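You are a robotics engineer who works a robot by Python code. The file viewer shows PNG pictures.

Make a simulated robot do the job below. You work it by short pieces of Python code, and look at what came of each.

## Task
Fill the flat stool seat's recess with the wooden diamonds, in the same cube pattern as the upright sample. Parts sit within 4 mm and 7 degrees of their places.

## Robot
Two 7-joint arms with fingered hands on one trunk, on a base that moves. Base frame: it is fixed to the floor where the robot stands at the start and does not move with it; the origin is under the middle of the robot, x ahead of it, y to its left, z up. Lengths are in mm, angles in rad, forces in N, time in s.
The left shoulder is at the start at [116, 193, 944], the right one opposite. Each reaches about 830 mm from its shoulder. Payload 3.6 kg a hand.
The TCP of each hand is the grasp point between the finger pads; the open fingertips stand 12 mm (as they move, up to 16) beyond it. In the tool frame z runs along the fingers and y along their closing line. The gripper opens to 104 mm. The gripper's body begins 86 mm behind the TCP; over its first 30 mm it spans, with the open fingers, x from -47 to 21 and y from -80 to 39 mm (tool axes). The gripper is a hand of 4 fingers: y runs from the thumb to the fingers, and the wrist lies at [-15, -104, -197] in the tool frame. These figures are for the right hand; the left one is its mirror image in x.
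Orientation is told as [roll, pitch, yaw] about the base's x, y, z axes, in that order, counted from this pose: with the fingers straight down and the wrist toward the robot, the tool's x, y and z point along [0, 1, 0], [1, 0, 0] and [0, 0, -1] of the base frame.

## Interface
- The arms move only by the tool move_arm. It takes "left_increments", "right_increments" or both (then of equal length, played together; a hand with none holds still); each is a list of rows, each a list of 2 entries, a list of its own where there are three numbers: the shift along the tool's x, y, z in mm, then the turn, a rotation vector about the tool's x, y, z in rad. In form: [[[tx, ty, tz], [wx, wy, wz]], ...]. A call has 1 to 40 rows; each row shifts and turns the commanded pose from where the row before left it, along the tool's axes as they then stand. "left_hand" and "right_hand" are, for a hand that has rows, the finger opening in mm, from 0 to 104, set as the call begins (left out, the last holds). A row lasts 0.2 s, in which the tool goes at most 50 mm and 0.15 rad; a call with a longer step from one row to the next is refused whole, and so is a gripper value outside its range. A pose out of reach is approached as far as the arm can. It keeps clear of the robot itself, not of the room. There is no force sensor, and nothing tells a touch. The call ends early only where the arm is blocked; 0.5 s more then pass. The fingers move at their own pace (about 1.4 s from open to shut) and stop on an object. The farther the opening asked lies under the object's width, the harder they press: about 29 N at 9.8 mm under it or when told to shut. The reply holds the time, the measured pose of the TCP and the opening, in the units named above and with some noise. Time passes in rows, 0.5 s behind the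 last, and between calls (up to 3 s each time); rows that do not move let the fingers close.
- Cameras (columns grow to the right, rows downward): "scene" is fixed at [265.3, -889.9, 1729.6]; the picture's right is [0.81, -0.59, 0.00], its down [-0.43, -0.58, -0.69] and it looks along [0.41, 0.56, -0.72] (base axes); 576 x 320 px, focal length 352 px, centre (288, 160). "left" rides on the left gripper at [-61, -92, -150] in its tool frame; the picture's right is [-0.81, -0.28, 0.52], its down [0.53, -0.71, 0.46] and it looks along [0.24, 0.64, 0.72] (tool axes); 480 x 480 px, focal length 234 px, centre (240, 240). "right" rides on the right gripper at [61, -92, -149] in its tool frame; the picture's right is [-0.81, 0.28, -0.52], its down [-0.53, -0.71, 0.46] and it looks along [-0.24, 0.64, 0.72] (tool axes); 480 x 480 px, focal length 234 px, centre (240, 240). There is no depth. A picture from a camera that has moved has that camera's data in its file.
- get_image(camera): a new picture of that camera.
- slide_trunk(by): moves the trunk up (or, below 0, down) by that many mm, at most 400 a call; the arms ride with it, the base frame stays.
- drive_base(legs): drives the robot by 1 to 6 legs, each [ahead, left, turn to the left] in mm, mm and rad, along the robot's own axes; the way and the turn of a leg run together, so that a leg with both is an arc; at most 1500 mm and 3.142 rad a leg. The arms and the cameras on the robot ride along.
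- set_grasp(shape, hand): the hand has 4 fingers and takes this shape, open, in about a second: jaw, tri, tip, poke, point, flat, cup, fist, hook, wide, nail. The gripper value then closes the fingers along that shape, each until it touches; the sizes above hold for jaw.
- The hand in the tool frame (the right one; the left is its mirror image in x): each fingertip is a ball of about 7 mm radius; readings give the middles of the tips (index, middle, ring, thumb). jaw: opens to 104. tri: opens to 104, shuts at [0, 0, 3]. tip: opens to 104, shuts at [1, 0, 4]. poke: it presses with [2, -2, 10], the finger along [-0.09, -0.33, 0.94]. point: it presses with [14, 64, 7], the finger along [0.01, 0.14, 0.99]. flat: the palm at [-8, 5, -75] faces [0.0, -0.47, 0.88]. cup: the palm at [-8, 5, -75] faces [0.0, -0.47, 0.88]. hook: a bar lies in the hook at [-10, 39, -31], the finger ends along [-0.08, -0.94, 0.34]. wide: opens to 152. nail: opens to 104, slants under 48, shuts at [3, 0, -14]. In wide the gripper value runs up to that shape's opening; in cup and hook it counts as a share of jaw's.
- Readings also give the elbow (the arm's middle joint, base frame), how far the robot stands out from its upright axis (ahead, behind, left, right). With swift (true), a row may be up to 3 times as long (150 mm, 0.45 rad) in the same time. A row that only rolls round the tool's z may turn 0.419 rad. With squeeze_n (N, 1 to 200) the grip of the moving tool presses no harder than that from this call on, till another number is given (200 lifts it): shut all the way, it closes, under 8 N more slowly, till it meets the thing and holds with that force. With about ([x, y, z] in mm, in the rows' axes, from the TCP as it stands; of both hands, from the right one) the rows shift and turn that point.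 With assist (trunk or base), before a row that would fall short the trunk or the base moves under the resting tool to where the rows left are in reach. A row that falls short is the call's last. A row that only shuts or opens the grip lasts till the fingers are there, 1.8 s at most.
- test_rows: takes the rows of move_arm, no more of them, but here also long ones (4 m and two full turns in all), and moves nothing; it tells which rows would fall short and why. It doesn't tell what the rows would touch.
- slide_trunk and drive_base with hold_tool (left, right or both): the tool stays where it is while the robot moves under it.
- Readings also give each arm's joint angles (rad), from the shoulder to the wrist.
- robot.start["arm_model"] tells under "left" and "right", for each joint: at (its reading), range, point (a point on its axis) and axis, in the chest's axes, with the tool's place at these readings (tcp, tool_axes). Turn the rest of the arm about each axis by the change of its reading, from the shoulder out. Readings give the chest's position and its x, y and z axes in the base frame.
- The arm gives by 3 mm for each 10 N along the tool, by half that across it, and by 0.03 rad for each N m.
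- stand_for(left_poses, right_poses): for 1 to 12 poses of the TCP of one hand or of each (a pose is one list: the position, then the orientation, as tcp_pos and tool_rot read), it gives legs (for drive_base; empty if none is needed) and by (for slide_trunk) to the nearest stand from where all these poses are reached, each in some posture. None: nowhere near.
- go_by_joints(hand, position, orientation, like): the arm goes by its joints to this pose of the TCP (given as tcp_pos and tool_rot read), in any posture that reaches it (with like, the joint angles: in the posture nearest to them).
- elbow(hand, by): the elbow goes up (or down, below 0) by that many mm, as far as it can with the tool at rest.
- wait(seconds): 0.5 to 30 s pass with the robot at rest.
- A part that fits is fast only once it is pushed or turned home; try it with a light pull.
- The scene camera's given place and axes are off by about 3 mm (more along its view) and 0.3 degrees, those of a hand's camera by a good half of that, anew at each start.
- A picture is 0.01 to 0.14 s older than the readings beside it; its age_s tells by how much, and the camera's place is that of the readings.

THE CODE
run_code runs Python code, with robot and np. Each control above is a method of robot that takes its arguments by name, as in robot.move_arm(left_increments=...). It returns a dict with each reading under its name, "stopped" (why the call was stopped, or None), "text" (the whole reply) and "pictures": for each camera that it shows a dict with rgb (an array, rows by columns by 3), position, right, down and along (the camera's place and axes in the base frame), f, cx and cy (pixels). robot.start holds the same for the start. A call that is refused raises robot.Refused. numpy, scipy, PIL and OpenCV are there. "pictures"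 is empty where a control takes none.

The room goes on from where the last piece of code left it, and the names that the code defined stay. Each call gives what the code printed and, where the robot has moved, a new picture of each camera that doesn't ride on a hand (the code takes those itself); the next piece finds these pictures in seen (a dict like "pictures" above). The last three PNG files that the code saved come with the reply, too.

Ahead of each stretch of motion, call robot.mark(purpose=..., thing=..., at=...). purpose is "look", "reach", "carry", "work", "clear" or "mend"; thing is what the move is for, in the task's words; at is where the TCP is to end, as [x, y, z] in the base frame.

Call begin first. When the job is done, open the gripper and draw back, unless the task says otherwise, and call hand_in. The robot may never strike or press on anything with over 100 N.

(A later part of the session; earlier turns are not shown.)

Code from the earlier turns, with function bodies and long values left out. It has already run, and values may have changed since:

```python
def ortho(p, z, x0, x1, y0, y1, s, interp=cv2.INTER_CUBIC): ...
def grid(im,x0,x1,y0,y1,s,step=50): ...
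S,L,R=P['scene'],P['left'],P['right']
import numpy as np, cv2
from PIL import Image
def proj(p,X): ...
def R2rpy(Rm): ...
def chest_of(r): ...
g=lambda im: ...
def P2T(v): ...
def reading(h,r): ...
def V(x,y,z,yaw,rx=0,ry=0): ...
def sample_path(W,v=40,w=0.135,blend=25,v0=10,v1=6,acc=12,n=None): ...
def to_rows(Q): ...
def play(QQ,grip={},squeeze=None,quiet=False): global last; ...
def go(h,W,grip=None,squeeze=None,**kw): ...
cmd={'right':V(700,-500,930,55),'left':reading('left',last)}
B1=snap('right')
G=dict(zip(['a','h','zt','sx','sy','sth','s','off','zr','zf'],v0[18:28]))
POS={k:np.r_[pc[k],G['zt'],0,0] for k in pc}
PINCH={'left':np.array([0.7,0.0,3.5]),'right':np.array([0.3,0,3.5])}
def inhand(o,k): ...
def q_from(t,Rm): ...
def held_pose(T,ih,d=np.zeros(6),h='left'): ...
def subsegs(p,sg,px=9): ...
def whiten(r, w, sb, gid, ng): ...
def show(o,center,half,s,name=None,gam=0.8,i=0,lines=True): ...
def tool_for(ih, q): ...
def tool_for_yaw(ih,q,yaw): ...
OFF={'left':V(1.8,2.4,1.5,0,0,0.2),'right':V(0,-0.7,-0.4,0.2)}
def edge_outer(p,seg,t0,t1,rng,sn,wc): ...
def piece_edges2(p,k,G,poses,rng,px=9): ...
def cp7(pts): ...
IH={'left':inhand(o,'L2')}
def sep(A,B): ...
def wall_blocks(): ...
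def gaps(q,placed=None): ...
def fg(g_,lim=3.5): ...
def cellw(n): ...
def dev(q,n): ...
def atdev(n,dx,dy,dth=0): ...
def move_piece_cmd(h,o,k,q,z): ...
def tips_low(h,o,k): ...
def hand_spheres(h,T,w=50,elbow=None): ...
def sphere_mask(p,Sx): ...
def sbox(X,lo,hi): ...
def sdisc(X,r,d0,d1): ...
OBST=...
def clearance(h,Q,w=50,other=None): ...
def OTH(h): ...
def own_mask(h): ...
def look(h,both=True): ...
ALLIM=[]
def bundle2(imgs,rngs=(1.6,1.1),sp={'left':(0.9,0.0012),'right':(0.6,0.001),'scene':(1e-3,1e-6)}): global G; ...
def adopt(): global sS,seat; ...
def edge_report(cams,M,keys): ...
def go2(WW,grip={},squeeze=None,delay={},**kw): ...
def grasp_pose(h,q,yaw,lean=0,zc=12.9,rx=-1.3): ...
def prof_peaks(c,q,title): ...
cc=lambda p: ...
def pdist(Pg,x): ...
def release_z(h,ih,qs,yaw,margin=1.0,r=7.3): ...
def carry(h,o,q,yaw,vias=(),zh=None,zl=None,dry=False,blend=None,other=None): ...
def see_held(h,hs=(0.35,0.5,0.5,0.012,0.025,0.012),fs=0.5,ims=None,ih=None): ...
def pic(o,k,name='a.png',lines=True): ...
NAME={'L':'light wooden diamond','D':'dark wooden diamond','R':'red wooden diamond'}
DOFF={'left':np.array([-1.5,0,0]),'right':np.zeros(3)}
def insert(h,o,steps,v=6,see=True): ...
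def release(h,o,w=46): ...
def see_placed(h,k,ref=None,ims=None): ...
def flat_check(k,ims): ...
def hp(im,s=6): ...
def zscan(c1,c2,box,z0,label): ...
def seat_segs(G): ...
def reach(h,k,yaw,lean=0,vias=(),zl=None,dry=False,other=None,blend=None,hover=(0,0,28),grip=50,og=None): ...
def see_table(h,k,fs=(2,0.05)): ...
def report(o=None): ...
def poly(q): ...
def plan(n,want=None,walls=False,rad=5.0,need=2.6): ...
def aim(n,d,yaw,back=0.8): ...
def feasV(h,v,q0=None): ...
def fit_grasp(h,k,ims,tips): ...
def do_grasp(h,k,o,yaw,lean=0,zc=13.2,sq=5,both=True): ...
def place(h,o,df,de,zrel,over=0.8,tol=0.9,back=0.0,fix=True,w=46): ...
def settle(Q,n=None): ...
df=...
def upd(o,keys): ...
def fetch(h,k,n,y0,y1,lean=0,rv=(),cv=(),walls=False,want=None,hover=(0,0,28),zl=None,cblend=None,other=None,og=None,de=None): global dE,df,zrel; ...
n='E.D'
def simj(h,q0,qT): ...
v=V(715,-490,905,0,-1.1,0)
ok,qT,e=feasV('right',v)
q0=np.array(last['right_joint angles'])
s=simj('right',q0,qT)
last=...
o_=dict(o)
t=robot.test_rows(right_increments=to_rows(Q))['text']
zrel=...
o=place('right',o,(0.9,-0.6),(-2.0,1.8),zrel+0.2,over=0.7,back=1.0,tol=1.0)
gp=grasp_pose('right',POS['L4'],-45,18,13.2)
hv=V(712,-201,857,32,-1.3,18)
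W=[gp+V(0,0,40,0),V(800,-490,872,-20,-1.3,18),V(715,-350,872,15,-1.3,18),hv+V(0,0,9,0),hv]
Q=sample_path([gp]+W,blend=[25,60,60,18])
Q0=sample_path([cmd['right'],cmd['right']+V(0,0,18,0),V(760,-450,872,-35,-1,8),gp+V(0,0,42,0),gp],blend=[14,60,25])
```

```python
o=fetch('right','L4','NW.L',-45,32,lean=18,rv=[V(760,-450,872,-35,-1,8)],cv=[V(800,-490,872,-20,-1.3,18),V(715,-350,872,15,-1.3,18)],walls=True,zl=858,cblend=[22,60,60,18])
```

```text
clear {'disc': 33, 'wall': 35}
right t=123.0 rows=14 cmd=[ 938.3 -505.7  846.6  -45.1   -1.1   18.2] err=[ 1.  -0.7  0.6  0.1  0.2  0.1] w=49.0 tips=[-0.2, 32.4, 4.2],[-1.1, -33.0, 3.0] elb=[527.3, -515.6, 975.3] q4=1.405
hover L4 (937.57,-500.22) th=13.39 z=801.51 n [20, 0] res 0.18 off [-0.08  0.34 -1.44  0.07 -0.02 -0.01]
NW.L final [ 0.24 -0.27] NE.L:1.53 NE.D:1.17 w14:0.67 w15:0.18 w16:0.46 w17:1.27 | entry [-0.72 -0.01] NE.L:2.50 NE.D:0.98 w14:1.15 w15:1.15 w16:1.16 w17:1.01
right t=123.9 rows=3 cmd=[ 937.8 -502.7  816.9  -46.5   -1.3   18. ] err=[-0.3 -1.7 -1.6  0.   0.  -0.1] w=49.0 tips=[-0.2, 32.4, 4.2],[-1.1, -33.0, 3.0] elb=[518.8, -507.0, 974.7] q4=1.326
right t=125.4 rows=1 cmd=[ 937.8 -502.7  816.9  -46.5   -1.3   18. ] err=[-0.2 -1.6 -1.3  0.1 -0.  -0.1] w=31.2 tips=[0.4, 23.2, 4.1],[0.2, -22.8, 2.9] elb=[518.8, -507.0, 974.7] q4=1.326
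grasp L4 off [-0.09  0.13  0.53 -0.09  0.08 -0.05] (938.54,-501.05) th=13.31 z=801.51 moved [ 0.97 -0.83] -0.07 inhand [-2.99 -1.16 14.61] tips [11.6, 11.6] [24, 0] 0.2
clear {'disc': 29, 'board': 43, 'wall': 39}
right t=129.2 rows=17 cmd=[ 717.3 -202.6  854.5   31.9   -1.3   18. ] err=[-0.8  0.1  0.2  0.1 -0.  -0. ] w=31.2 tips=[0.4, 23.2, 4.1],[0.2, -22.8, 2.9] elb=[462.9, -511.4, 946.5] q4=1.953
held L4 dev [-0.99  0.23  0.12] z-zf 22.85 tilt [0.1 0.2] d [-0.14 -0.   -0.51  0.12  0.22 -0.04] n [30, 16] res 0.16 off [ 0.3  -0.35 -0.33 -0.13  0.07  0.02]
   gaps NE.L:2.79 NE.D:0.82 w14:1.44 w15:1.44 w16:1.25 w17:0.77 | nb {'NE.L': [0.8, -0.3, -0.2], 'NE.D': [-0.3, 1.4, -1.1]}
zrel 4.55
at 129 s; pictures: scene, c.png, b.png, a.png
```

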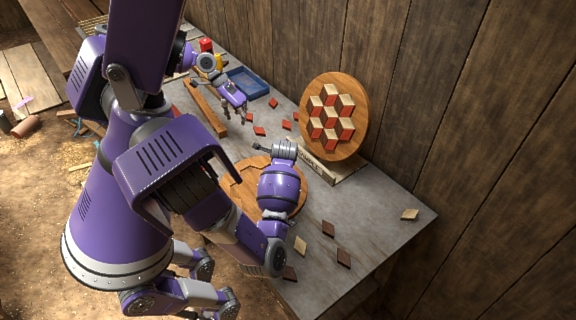

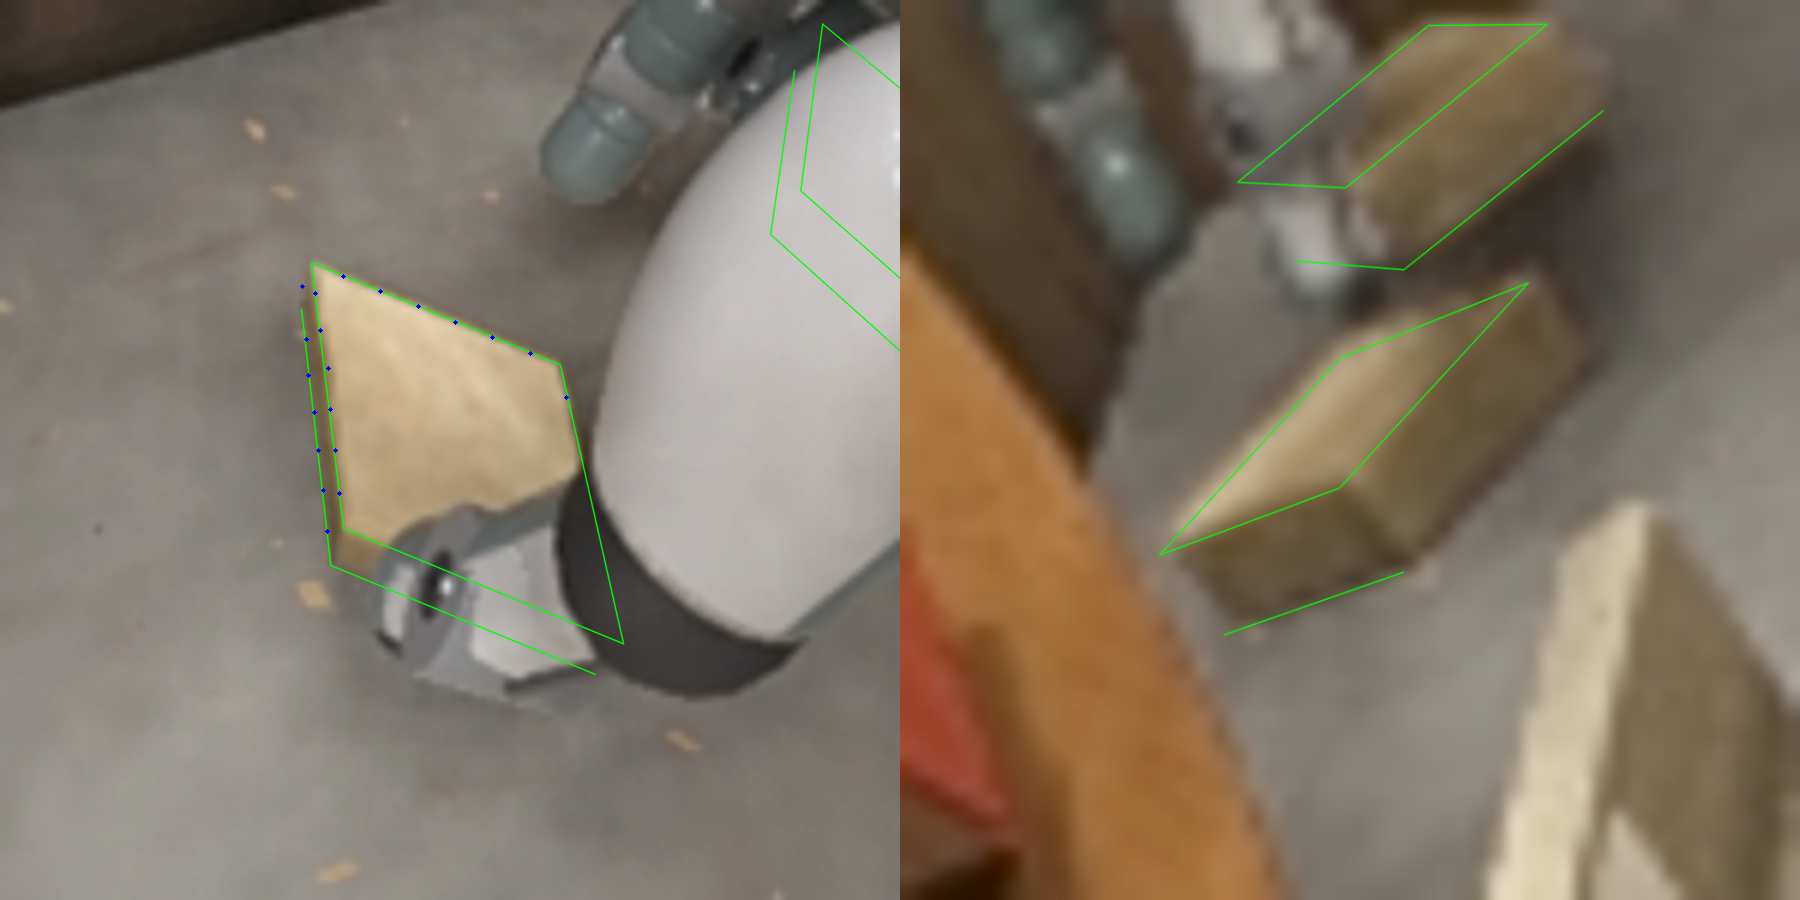

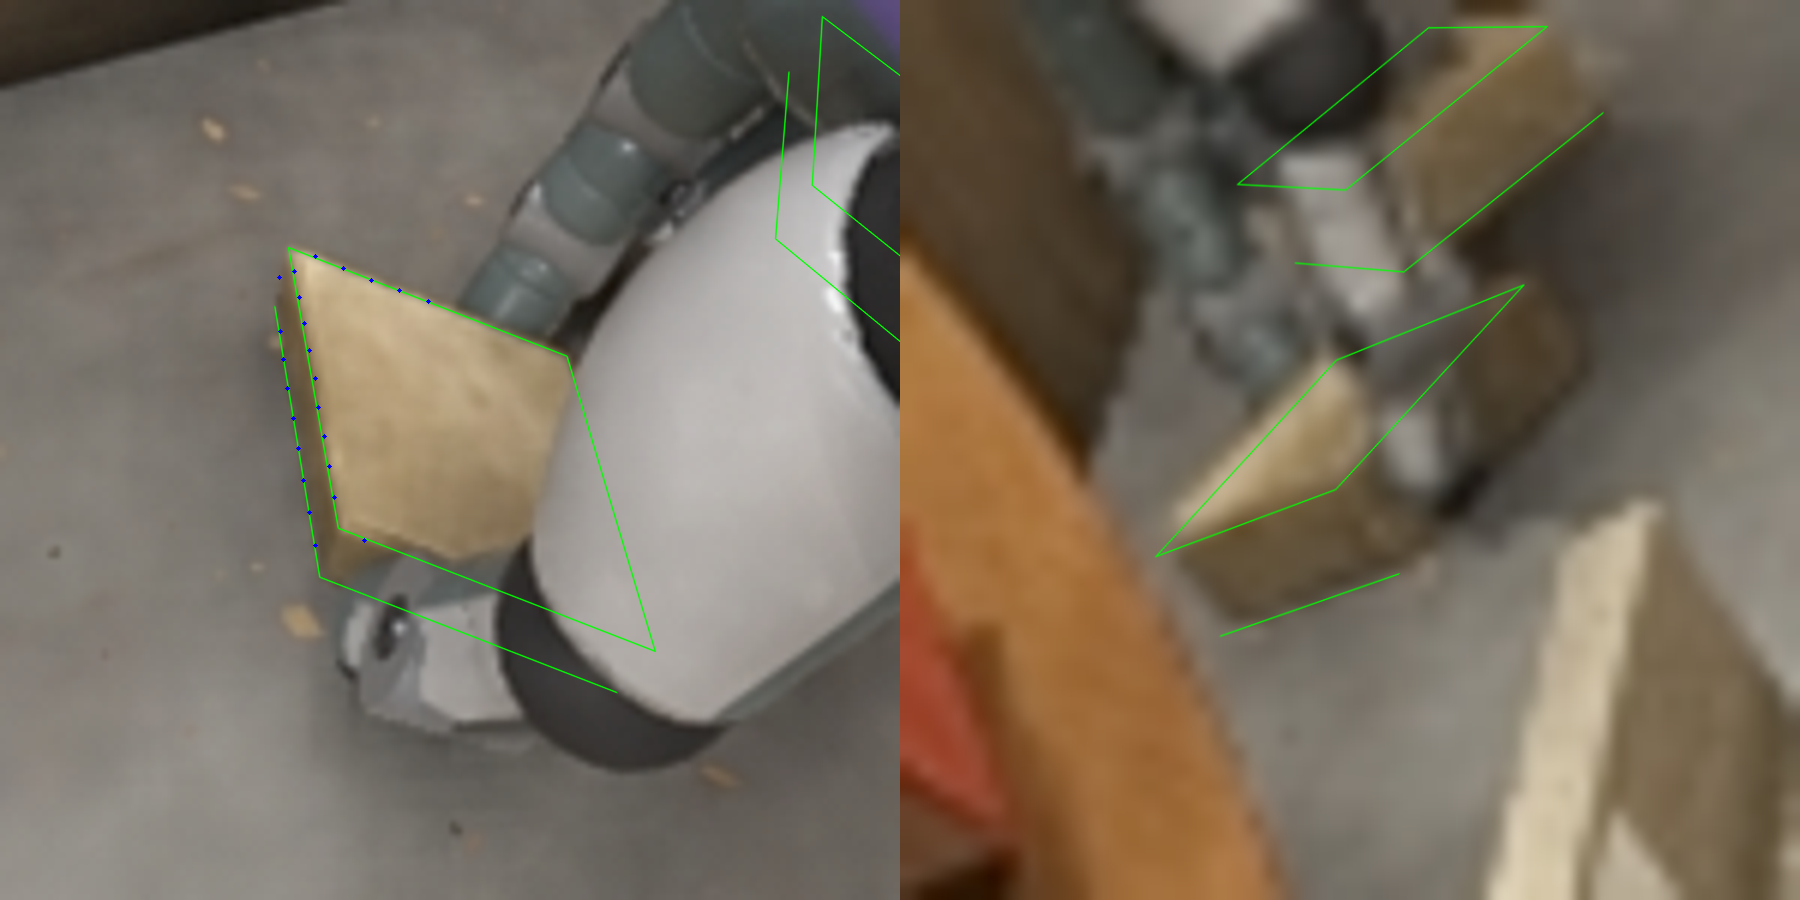

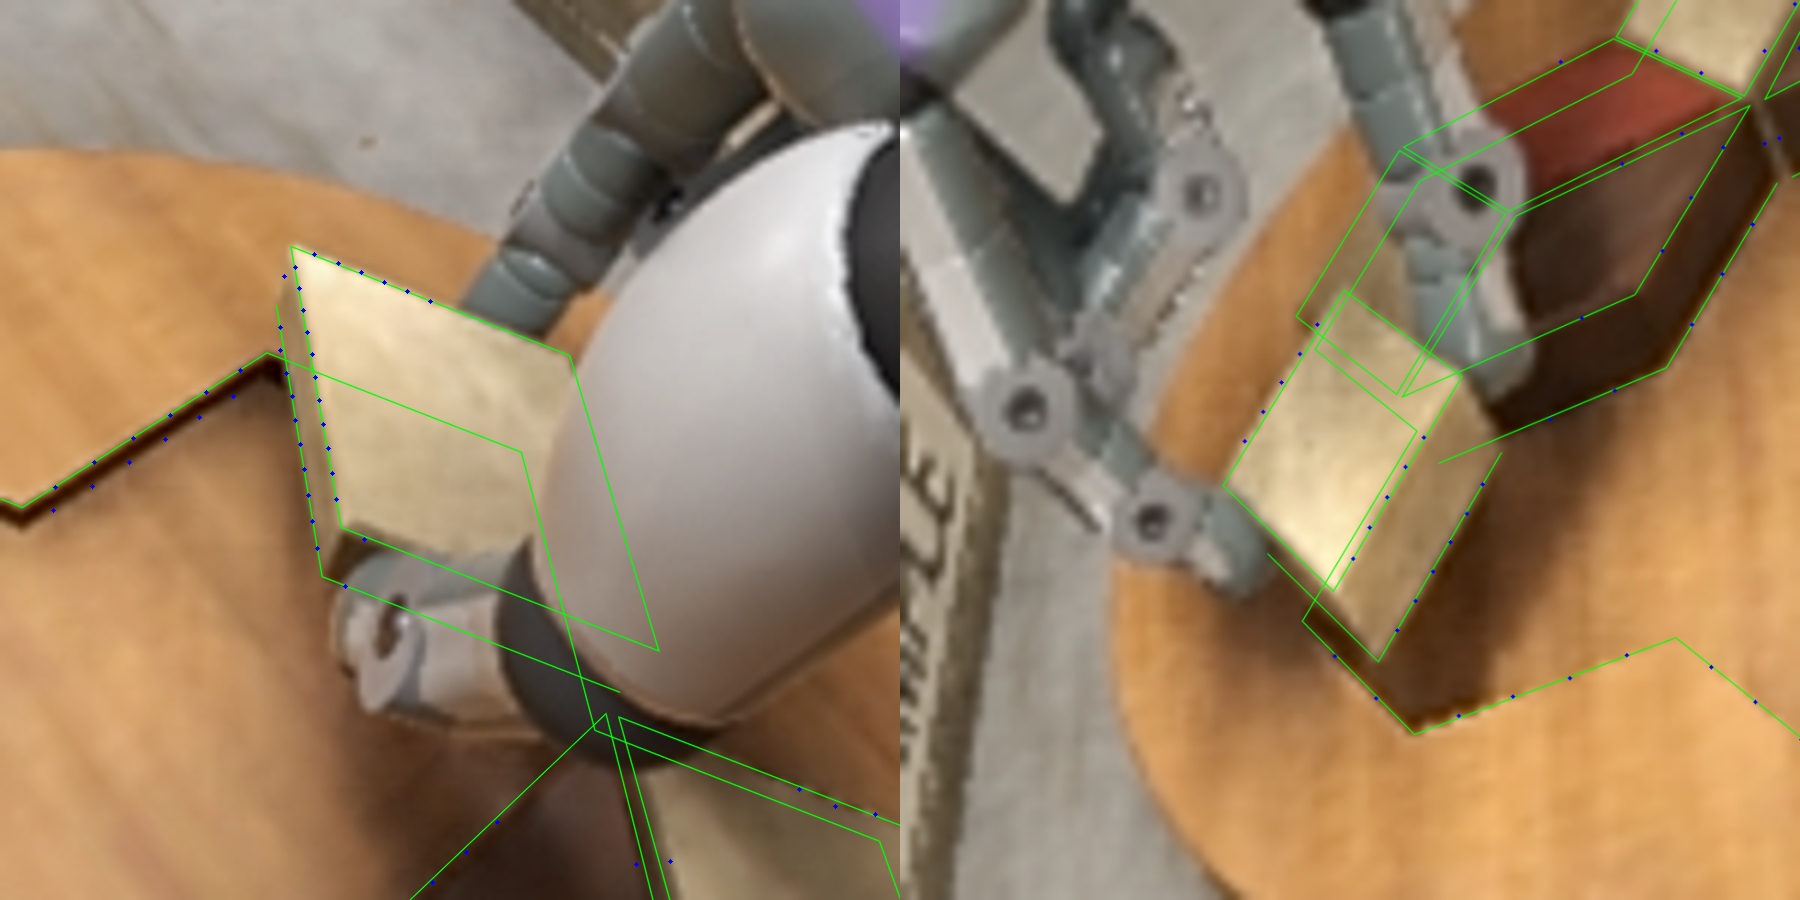

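```python
o=place('right',o,(0.5,-0.1),(-1.2,0.2),zrel+0.4,over=0.4,back=0.5,tol=1.1,w=40);pic(o,'L4')
```

```text
right t=130.7 rows=7 cmd=[ 718.7 -203.2  836.6   31.7   -1.3   18. ] err=[-0.2 -0.9  0.2  0.2 -0.  -0. ] w=29.3 tips=[0.4, 21.6, 4.5],[-0.3, -23.2, 4.2] elb=[458.5, -512.6, 949.6] q4=1.908
held L4 dev [-0.07 -1.07 -0.27] z-zf 4.74 tilt [0.6 0.2] d [-0.09 -0.33 -0.32 -0.26  0.6   0.21] n [29, 13] res 0.14 off [ 0.47  0.33 -0.29 -0.21  0.07 -0.02]
   gaps NE.L:1.54 NE.D:0.40 w14:0.20 w15:0.01 w16:0.98 w17:2.07 | nb {'NE.L': [0.8, -0.3, -0.2], 'NE.D': [-0.4, 1.3, -1.1]}
right t=132.2 rows=1 cmd=[ 718.7 -203.2  836.6   31.7   -1.3   18. ] err=[ 0.2 -1.   0.1  0.2 -0.  -0. ] w=41.4 tips=[-0.2, 27.2, 3.4],[-0.2, -28.6, 3.7] elb=[458.5, -512.6, 949.6] q4=1.908
placed L4 NW.L dev [-0.42 -1.03  0.17] shift [-0.35  0.04  0.44] n [26, 13] res 0.17 sd [0.19 0.28 0.  ]
   gaps NE.L:1.63 NE.D:0.41 w14:0.29 w15:0.29 w16:1.38 w17:2.03 | nb {'NE.L': [0.8, -0.3, -0.2], 'NE.D': [-0.6, 1.6, -1.1]}
at 132 s; pictures: scene, a.png
```

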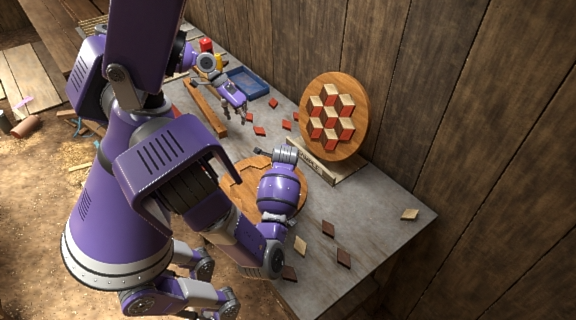

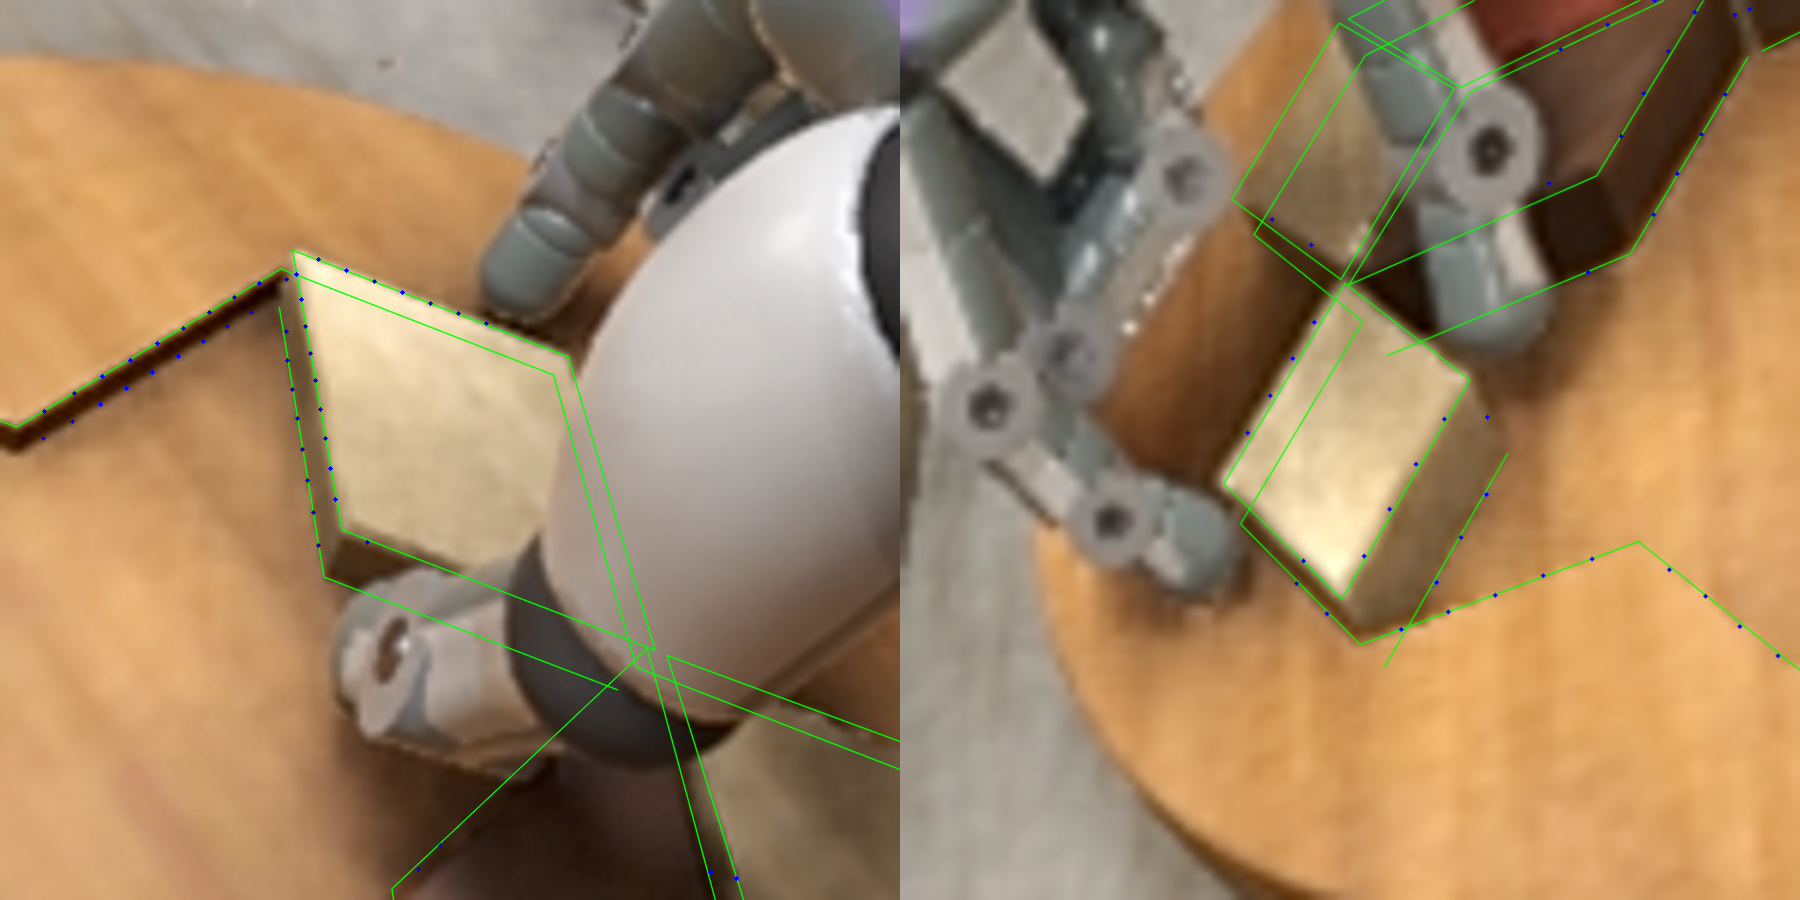

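```python
def orthoX(p,x0,y0,y1,z0,z1,s):
    ys=np.arange(y1,y0,-1/s);zs=np.arange(z1,z0,-1/s);Z,Y=np.meshgrid(zs,ys,indexing='ij')
    uv=proj(p,np.stack([x0-0.0305*(Y+240),Y,Z],-1)).astype(np.float32)-0.5
    return cv2.remap(p['rgb'],uv[...,0],uv[...,1],cv2.INTER_CUBIC)
cR,cL,cS,cB=cc(R),cc(L),cc(S),cc(B1)
for nm,c1,c2,box in [('R/L',cR,cL,(-40,110,860,1000)),('R/S',cR,cS,(150,300,880,1100)),('L/S',cL,cS,(-640,-450,850,1000))]:
    sc=[];xs=np.arange(990,1100,2.)
    for x in xs:
        a,b=hp(orthoX(c1,x,*box,0.5),5),hp(orthoX(c2,x,*box,0.5),5);sc.append(np.corrcoef(a.ravel(),b.ravel())[0,1])
    print(nm,xs[np.argmax(sc)],np.max(sc).round(2))
box=(900,1060,-120,220)
Image.fromarray(np.vstack([grid(ortho(c,800.2,*box,3),*box,3,20) for c in (cR,cL,cB)])).save('a.png')
# finger profile seen from the side (observer at hover over D1 / this picture)
p=ALLIM[-1];c=cc(p);T=o['T']
ys=np.arange(90,-90,-0.2);zs=np.arange(-130,20,0.2);Z,Y=np.meshgrid(zs,ys,indexing='ij')
uv=proj(c,np.stack([np.full_like(Y,3),Y,Z],-1)@T[1].T+T[0]).astype(np.float32)-0.5
im=g(cv2.remap(p['rgb'],uv[...,0],uv[...,1],cv2.INTER_CUBIC))
for y in range(-80,81,10): cv2.line(im,(int((90-y)*5),0),(int((90-y)*5),750),(0,255,255) if y%50==0 else (0,120,120),1);cv2.putText(im,str(y),(int((90-y)*5)+2,12),0,0.4,(255,255,0),1)
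for z in range(-120,20,20): cv2.putText(im,str(z),(2,int((z+130)*5)),0,0.4,(255,255,0),1)
Image.fromarray(im).save('b.png')
```

```text
R/L 1026.0 0.79
R/S 1028.0 0.11
L/S 1024.0 0.09
at 132 s; pictures: a.png, b.png
```

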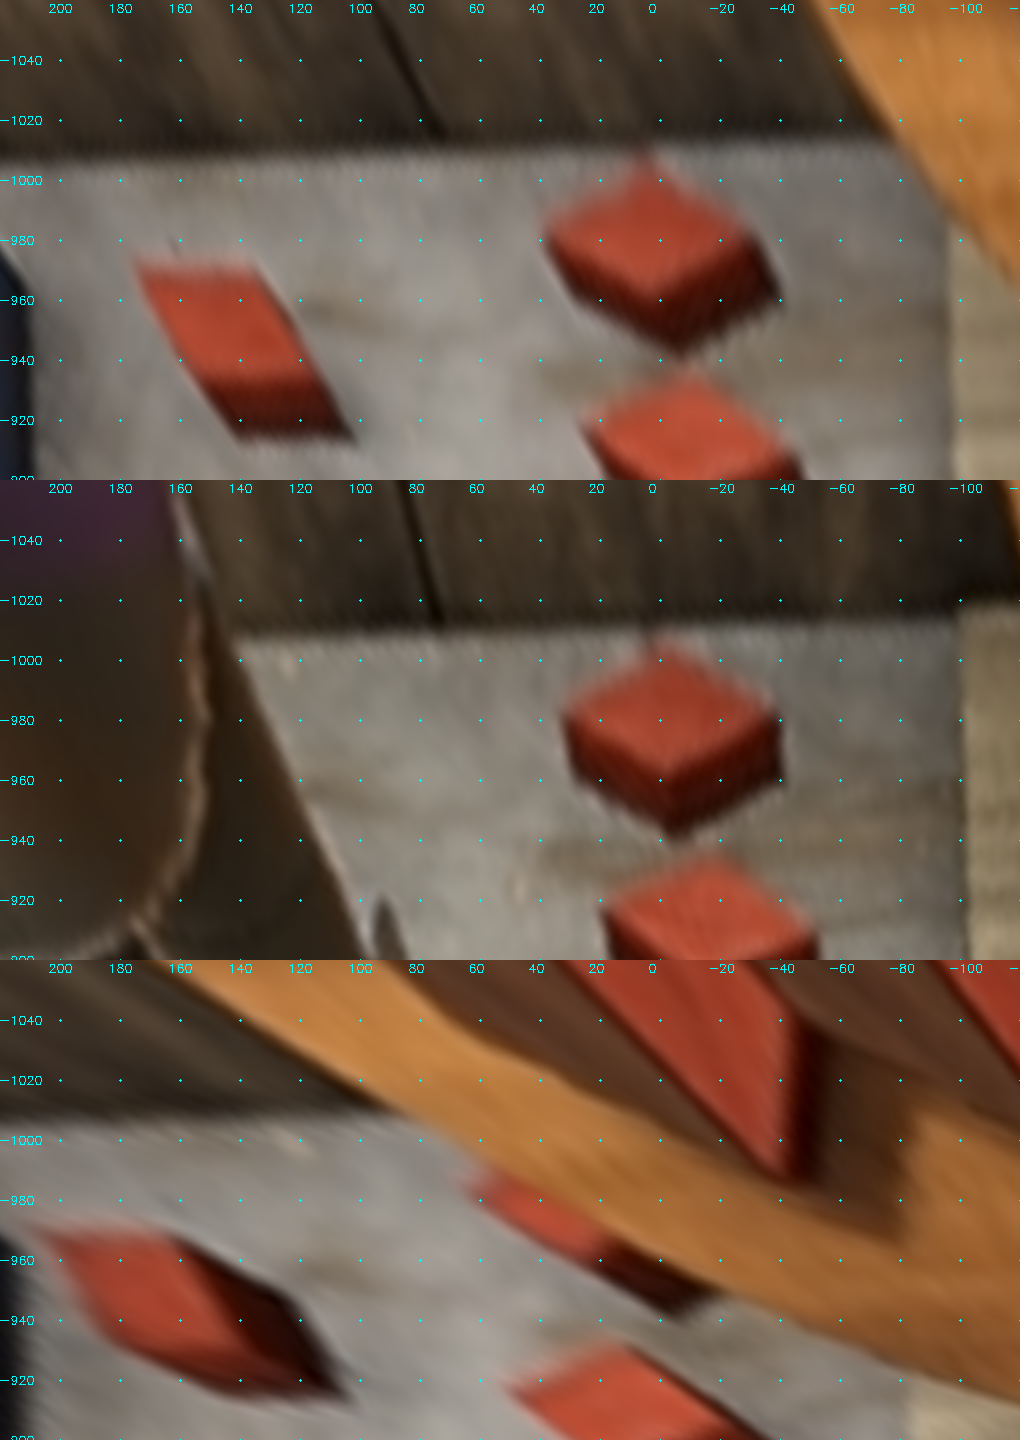

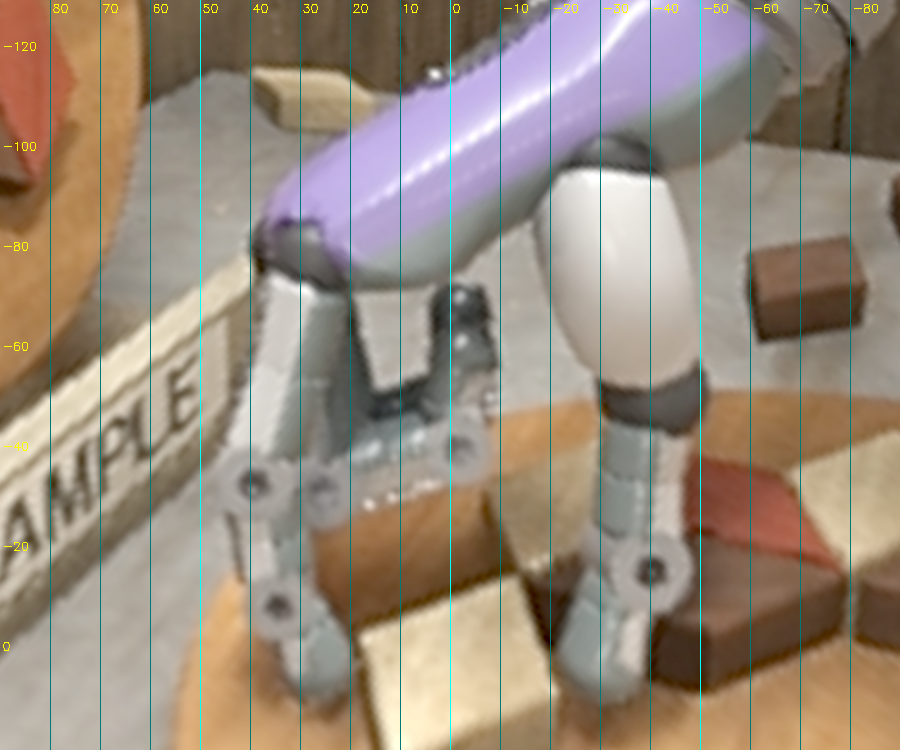

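```python
OBST['wall']=lambda X:1024.5-0.0305*(X[:,1]+240)-X[:,0]
s=open('col.py').read()
s=s.replace("chain([(0,y,3.5,7.5),(2,y+9,-12,10),(4,y*0.6+30,-40,11),(7,30,-95,15)])","chain([(0,y,3.5,7.5),(1,y+6,-9,9),(3,y*0.7+20,-33,10.5),(7,29,-82,14)])").replace("(-10,28,-42,12),(-12,30,-90,15)","(-10,26,-36,11),(-12,28,-84,14)").replace("(-29,24,-48,12),(-32,25,-90,15)","(-29,23,-43,11),(-32,25,-86,14)").replace("(-13,8,-108,33)","(-13,4,-98,31)").replace("1002-0.032*","1024.5-0.0305*")
open('col.py','w').write(s);exec(s)
cs=chest_of(last)
for k,ys in [('R4',(-38,22)),('R5',(-31,29)),('R1',(0,-60)),('L1',(-31,29))]:
    for y in ys:
        for lean in (-20,-10,0,10):
            gp=grasp_pose('left',POS[k],y,lean,13.3);ok,q,e=feasV('left',gp)
            print(k,round(gp[3]),lean,ok,round(q[3],2),round(q[5],2),clearance('left',[gp],50),clearance('left',[gp+V(0,0,30,0)],50))
```

```text
R4 -37 -20 True 0.78 -1.18 {'stand': 53, 'wall': 54} {'disc': 54, 'wall': 54}
R4 -37 -10 True 1.06 -1.03 {'disc': 51, 'stand': 51} {'disc': 42}
R4 -37 0 True 1.26 -0.9 {'disc': 40, 'stand': 49} {'disc': 31}
R4 -37 10 True 1.4 -0.83 {'disc': 31, 'stand': 47} {'disc': 21, 'stand': 60}
R4 23 -20 True 1.53 -0.95 {} {}
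R4 23 -10 True 1.53 -1.11 {'disc': 54} {'disc': 59}
R4 23 0 True 1.49 -1.26 {'disc': 37, 'board': 54, 'stand': 59} {'disc': 42, 'stand': 59}
R4 23 10 True 1.42 -1.39 {'disc': 18, 'board': 45, 'stand': 39} {'disc': 20, 'board': 56, 'stand': 39}
R5 -30 -20 False 0.05 -1.07 {'wall': -8} {'wall': -8}
R5 -30 -10 True 0.51 -1.0 {'wall': -1} {'wall': -1}
R5 -30 0 True 0.85 -0.88 {'wall': 7} {'wall': 7}
R5 -30 10 True 1.04 -0.81 {'disc': 47, 'wall': 16} {'disc': 43, 'wall': 16}
R5 30 -20 True 1.21 -0.91 {'disc': 8, 'wall': 15} {'disc': 16, 'wall': 15}
R5 30 -10 True 1.17 -1.05 {'disc': -17, 'stand': 50, 'wall': 12} {'disc': -5, 'stand': 50, 'wall': 12}
R5 30 0 True 1.08 -1.17 {'disc': -32, 'stand': 27, 'wall': 9} {'disc': -20, 'stand': 27, 'wall': 9}
R5 30 10 True 0.94 -1.25 {'disc': -32, 'stand': 5, 'wall': 6} {'disc': -37, 'stand': 5, 'wall': 6}
R1 0 -20 True 0.66 -0.93 {'wall': 30, 'drivers': 26, 'tray': 13} {'wall': 30, 'drivers': 26, 'tray': 33}
R1 0 -10 True 0.88 -0.84 {'wall': 30, 'drivers': 59, 'tray': 23} {'wall': 30, 'drivers': 59, 'tray': 43}
R1 0 0 True 1.03 -0.82 {'wall': 31, 'tray': 32} {'wall': 31, 'tray': 52}
R1 0 10 True 1.12 -0.86 {'wall': 31, 'tray': 42} {'wall': 31, 'tray': 59}
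R1 -60 -20 False 0.45 -1.61 {'wall': 5, 'tray': 16} {'wall': 5, 'tray': 29}
R1 -60 -10 False 0.46 -1.47 {'wall': 17, 'drivers': 46, 'tray': 20} {'wall': 17, 'drivers': 46, 'tray': 30}
R1 -60 0 False 0.54 -1.28 {'wall': 30, 'drivers': 32, 'tray': 23} {'wall': 30, 'drivers': 32, 'tray': 31}
R1 -60 10 False 0.12 -1.14 {'wall': 44, 'drivers': 30, 'tray': 26} {'wall': 44, 'drivers': 30, 'tray': 32}
L1 -29 -20 False 0.05 -1.38 {'block': -18, 'drivers': -61, 'tray': -10} {'block': -5, 'drivers': -61, 'tray': 2}
L1 -29 -10 True 0.74 -1.25 {'block': -8, 'drivers': -47, 'tray': -8} {'block': 2, 'drivers': -47, 'tray': 3}
L1 -29 0 True 1.06 -1.04 {'block': 3, 'drivers': -21, 'tray': -5} {'block': 9, 'drivers': -21, 'tray': 3}
L1 -29 10 True 1.27 -0.79 {'block': 14, 'drivers': 10, 'tray': -2} {'block': 15, 'drivers': 10, 'tray': 3}
L1 31 -20 True 1.42 -0.65 {'bar': 58, 'block': -28, 'drivers': -6, 'tray': -3} {'block': -17, 'drivers': -6, 'tray': 3}
L1 31 -10 True 1.48 -0.81 {'block': -20, 'drivers': 6, 'tray': -5} {'block': -10, 'drivers': 6, 'tray': 3}
L1 31 0 True 1.51 -0.98 {'block': -10, 'drivers': 19, 'tray': -7} {'block': -3, 'drivers': 19, 'tray': 3}
L1 31 10 True 1.51 -1.14 {'block': 1, 'drivers': 33, 'tray': -10} {'block': 5, 'drivers': 33, 'tray': 3}
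at 132 s; pictures: none, as the robot has not moved
```

```python
OFF['left']=V(1.8,1.8,2.0,0,0,0.2);PINCH['left']=np.array([0.0,-1.5,3.7]);DOFF['left']=np.zeros(3)
oth=sample_path([cmd['right'],cmd['right']+V(0,0,30,0),V(705,-470,885,50,-1.3,0)],blend=20)
print(robot.test_rows(right_increments=to_rows(oth))['text'][:60])
o=fetch('left','R4','NW.R',-37,32,lean=-5,other=oth,og=50,cv=[V(770,-70,872,-10,-1.3,-5)])
print(last['right_joint angles'])
```

```text
every row is in reach
right fingertips at the last pose, as 
clear {'disc': 37, 'stand': 50, 'bar': 47}
left t=134.6 rows=10 cmd=[895.1 -17.4 848.5 -37.2  -1.3  -4.8] err=[-1.5 -1.1 -1.7 -0.   0.2 -0. ] w=49.3 tips=[-0.1, 31.3, 4.1],[-0.2, -32.7, 2.3] elb=[561.1, 153.6, 1118.2] q4=1.239
right t=134.6 rows=10 cmd=[ 705.  -470.   885.    50.    -1.3    0. ] err=[-0.2 -1.3  0.6 -0.1 -0.1  0.2] w=50.1 tips=[0.3, 32.0, 3.3],[0.1, -32.7, 3.2] elb=[396.2, -709.9, 1070.4] q4=2.107
hover R4 (892.14,-19.06) th=83.30 z=801.51 n [22, 1] res 0.12 off [ 1.84  2.44  2.44 -0.01  0.    0.18]
NW.R final [ 0.72 -0.57] NE.L:1.44 NE.D:-1.36 NW.L:-0.07 w14:0.20 w15:0.20 | entry [-2.82  2.96] NE.D:2.15 NW.L:1.23
left t=135.6 rows=3 cmd=[895.3 -17.2 820.9 -36.7  -1.3  -4.8] err=[-2.3 -1.2 -1.3 -0.   0.2 -0. ] w=49.3 tips=[-0.1, 31.3, 4.1],[-0.2, -32.7, 2.3] elb=[558.5, 147.0, 1105.8] q4=1.169
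left t=137.1 rows=1 cmd=[895.3 -17.2 820.9 -36.7  -1.3  -4.8] err=[-2.5 -1.1 -1.3 -0.   0.2 -0. ] w=31.3 tips=[0.0, 22.0, 4.2],[0.1, -23.8, 2.1] elb=[558.5, 147.0, 1105.8] q4=1.169
grasp R4 off [ 2.62  2.81  1.64 -0.08 -0.1  -0.02] (891.18,-19.55) th=82.49 z=801.51 moved [-0.95 -0.49] -0.81 inhand [ 0.96 -1.85 17.66] tips [14.0, 15.1] [25, 1] 0.12
GRIP HIGH
[0.428, 1.03, -0.297, 2.107, 1.19, -1.021, -0.312]
at 137 s; pictures: scene, c.png, b.png
```

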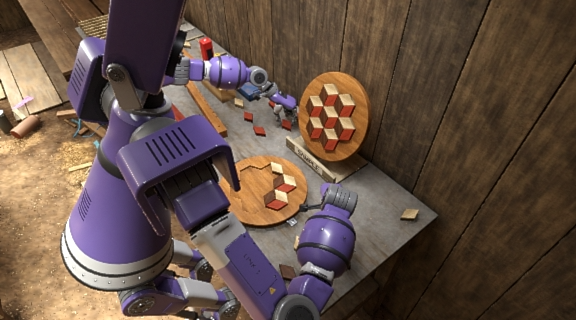

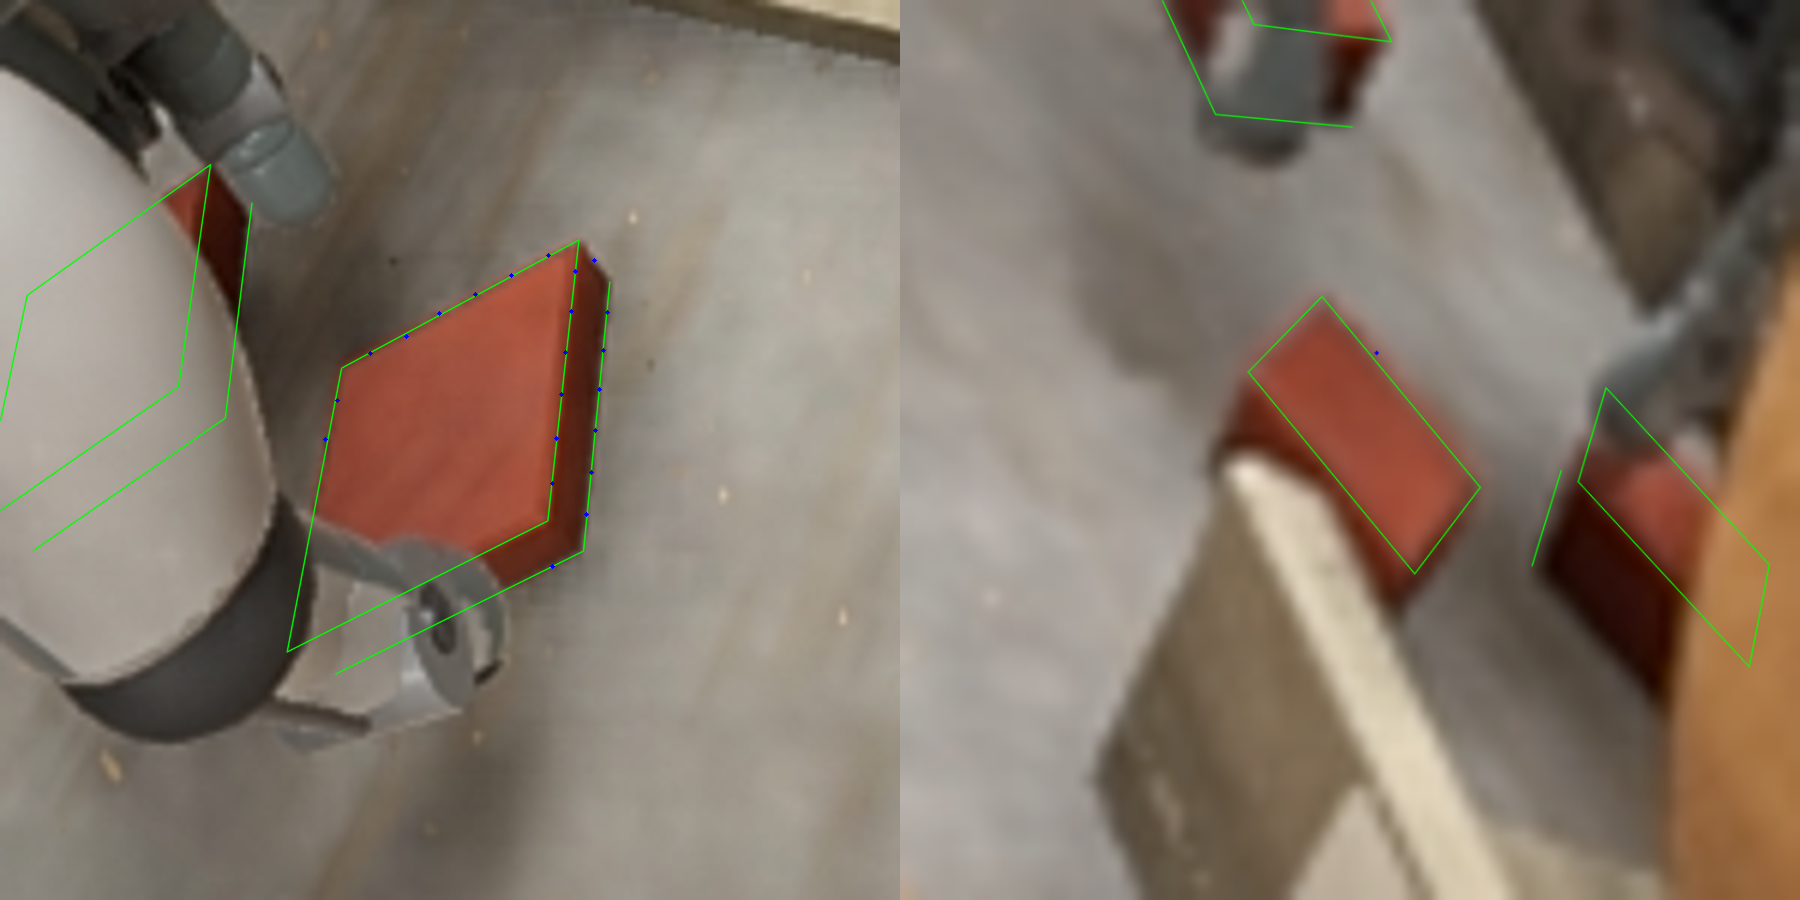

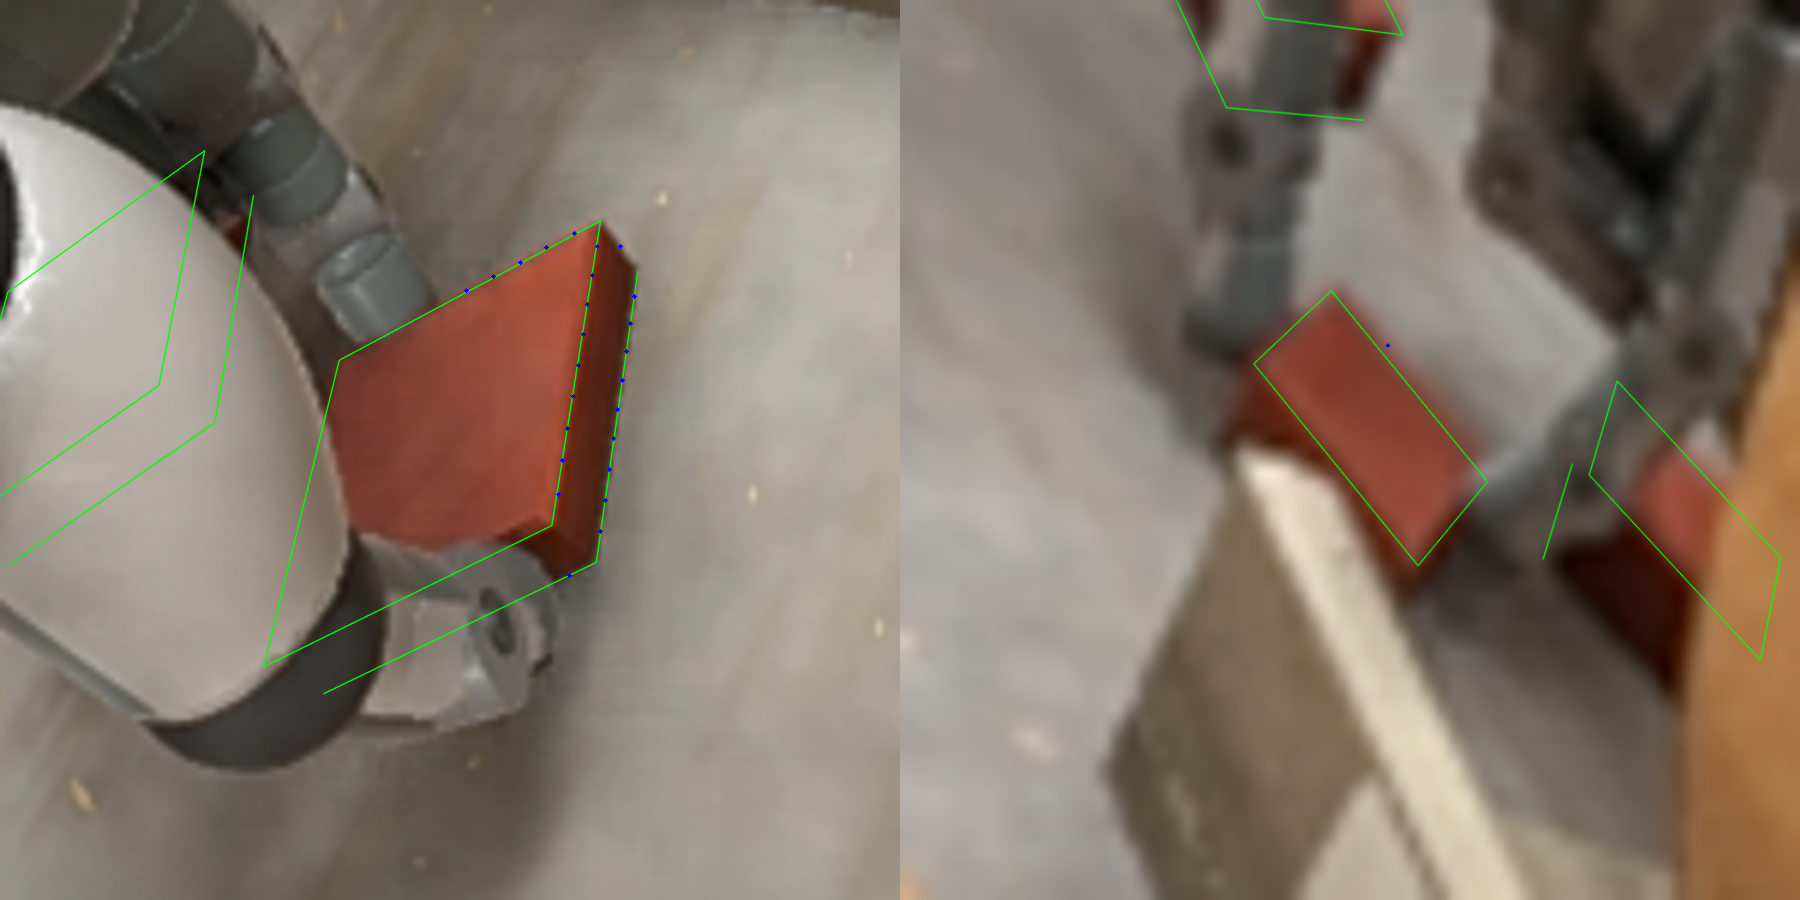

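```python
robot.mark(purpose='carry',thing=NAME['R'],at=[float(x) for x in cellw('NW.R')[:2]]+[840.])
play({'left':settle(sample_path([cmd['left'],cmd['left']+V(0,0,14,0)],v=10,v0=4,acc=5),1)})
P0=POS.pop('R4');oo=see_held('left',hs=(0.5,0.5,1.5,0.03,0.04,0.02));pic(oo,'R4')
```

```text
left t=138.2 rows=3 cmd=[895.3 -17.2 834.9 -36.7  -1.3  -4.8] err=[-1.4 -0.3 -1.5 -0.   0.2 -0. ] w=31.2 tips=[0.0, 22.0, 4.2],[0.1, -23.8, 2.1] elb=[558.4, 150.4, 1110.6] q4=1.206
held R4 dev [213.26 196.18 -68.92] z-zf -2.42 tilt [ 0.2 -1.1] d [-0.16 -0.08 -0.57 -0.75  0.9  -0.19] n [32, 5] res 0.2 off [ 1.1   1.57  2.59 -0.11 -0.11  0.08]
   gaps  | nb {}
at 138 s; pictures: scene, a.png
```

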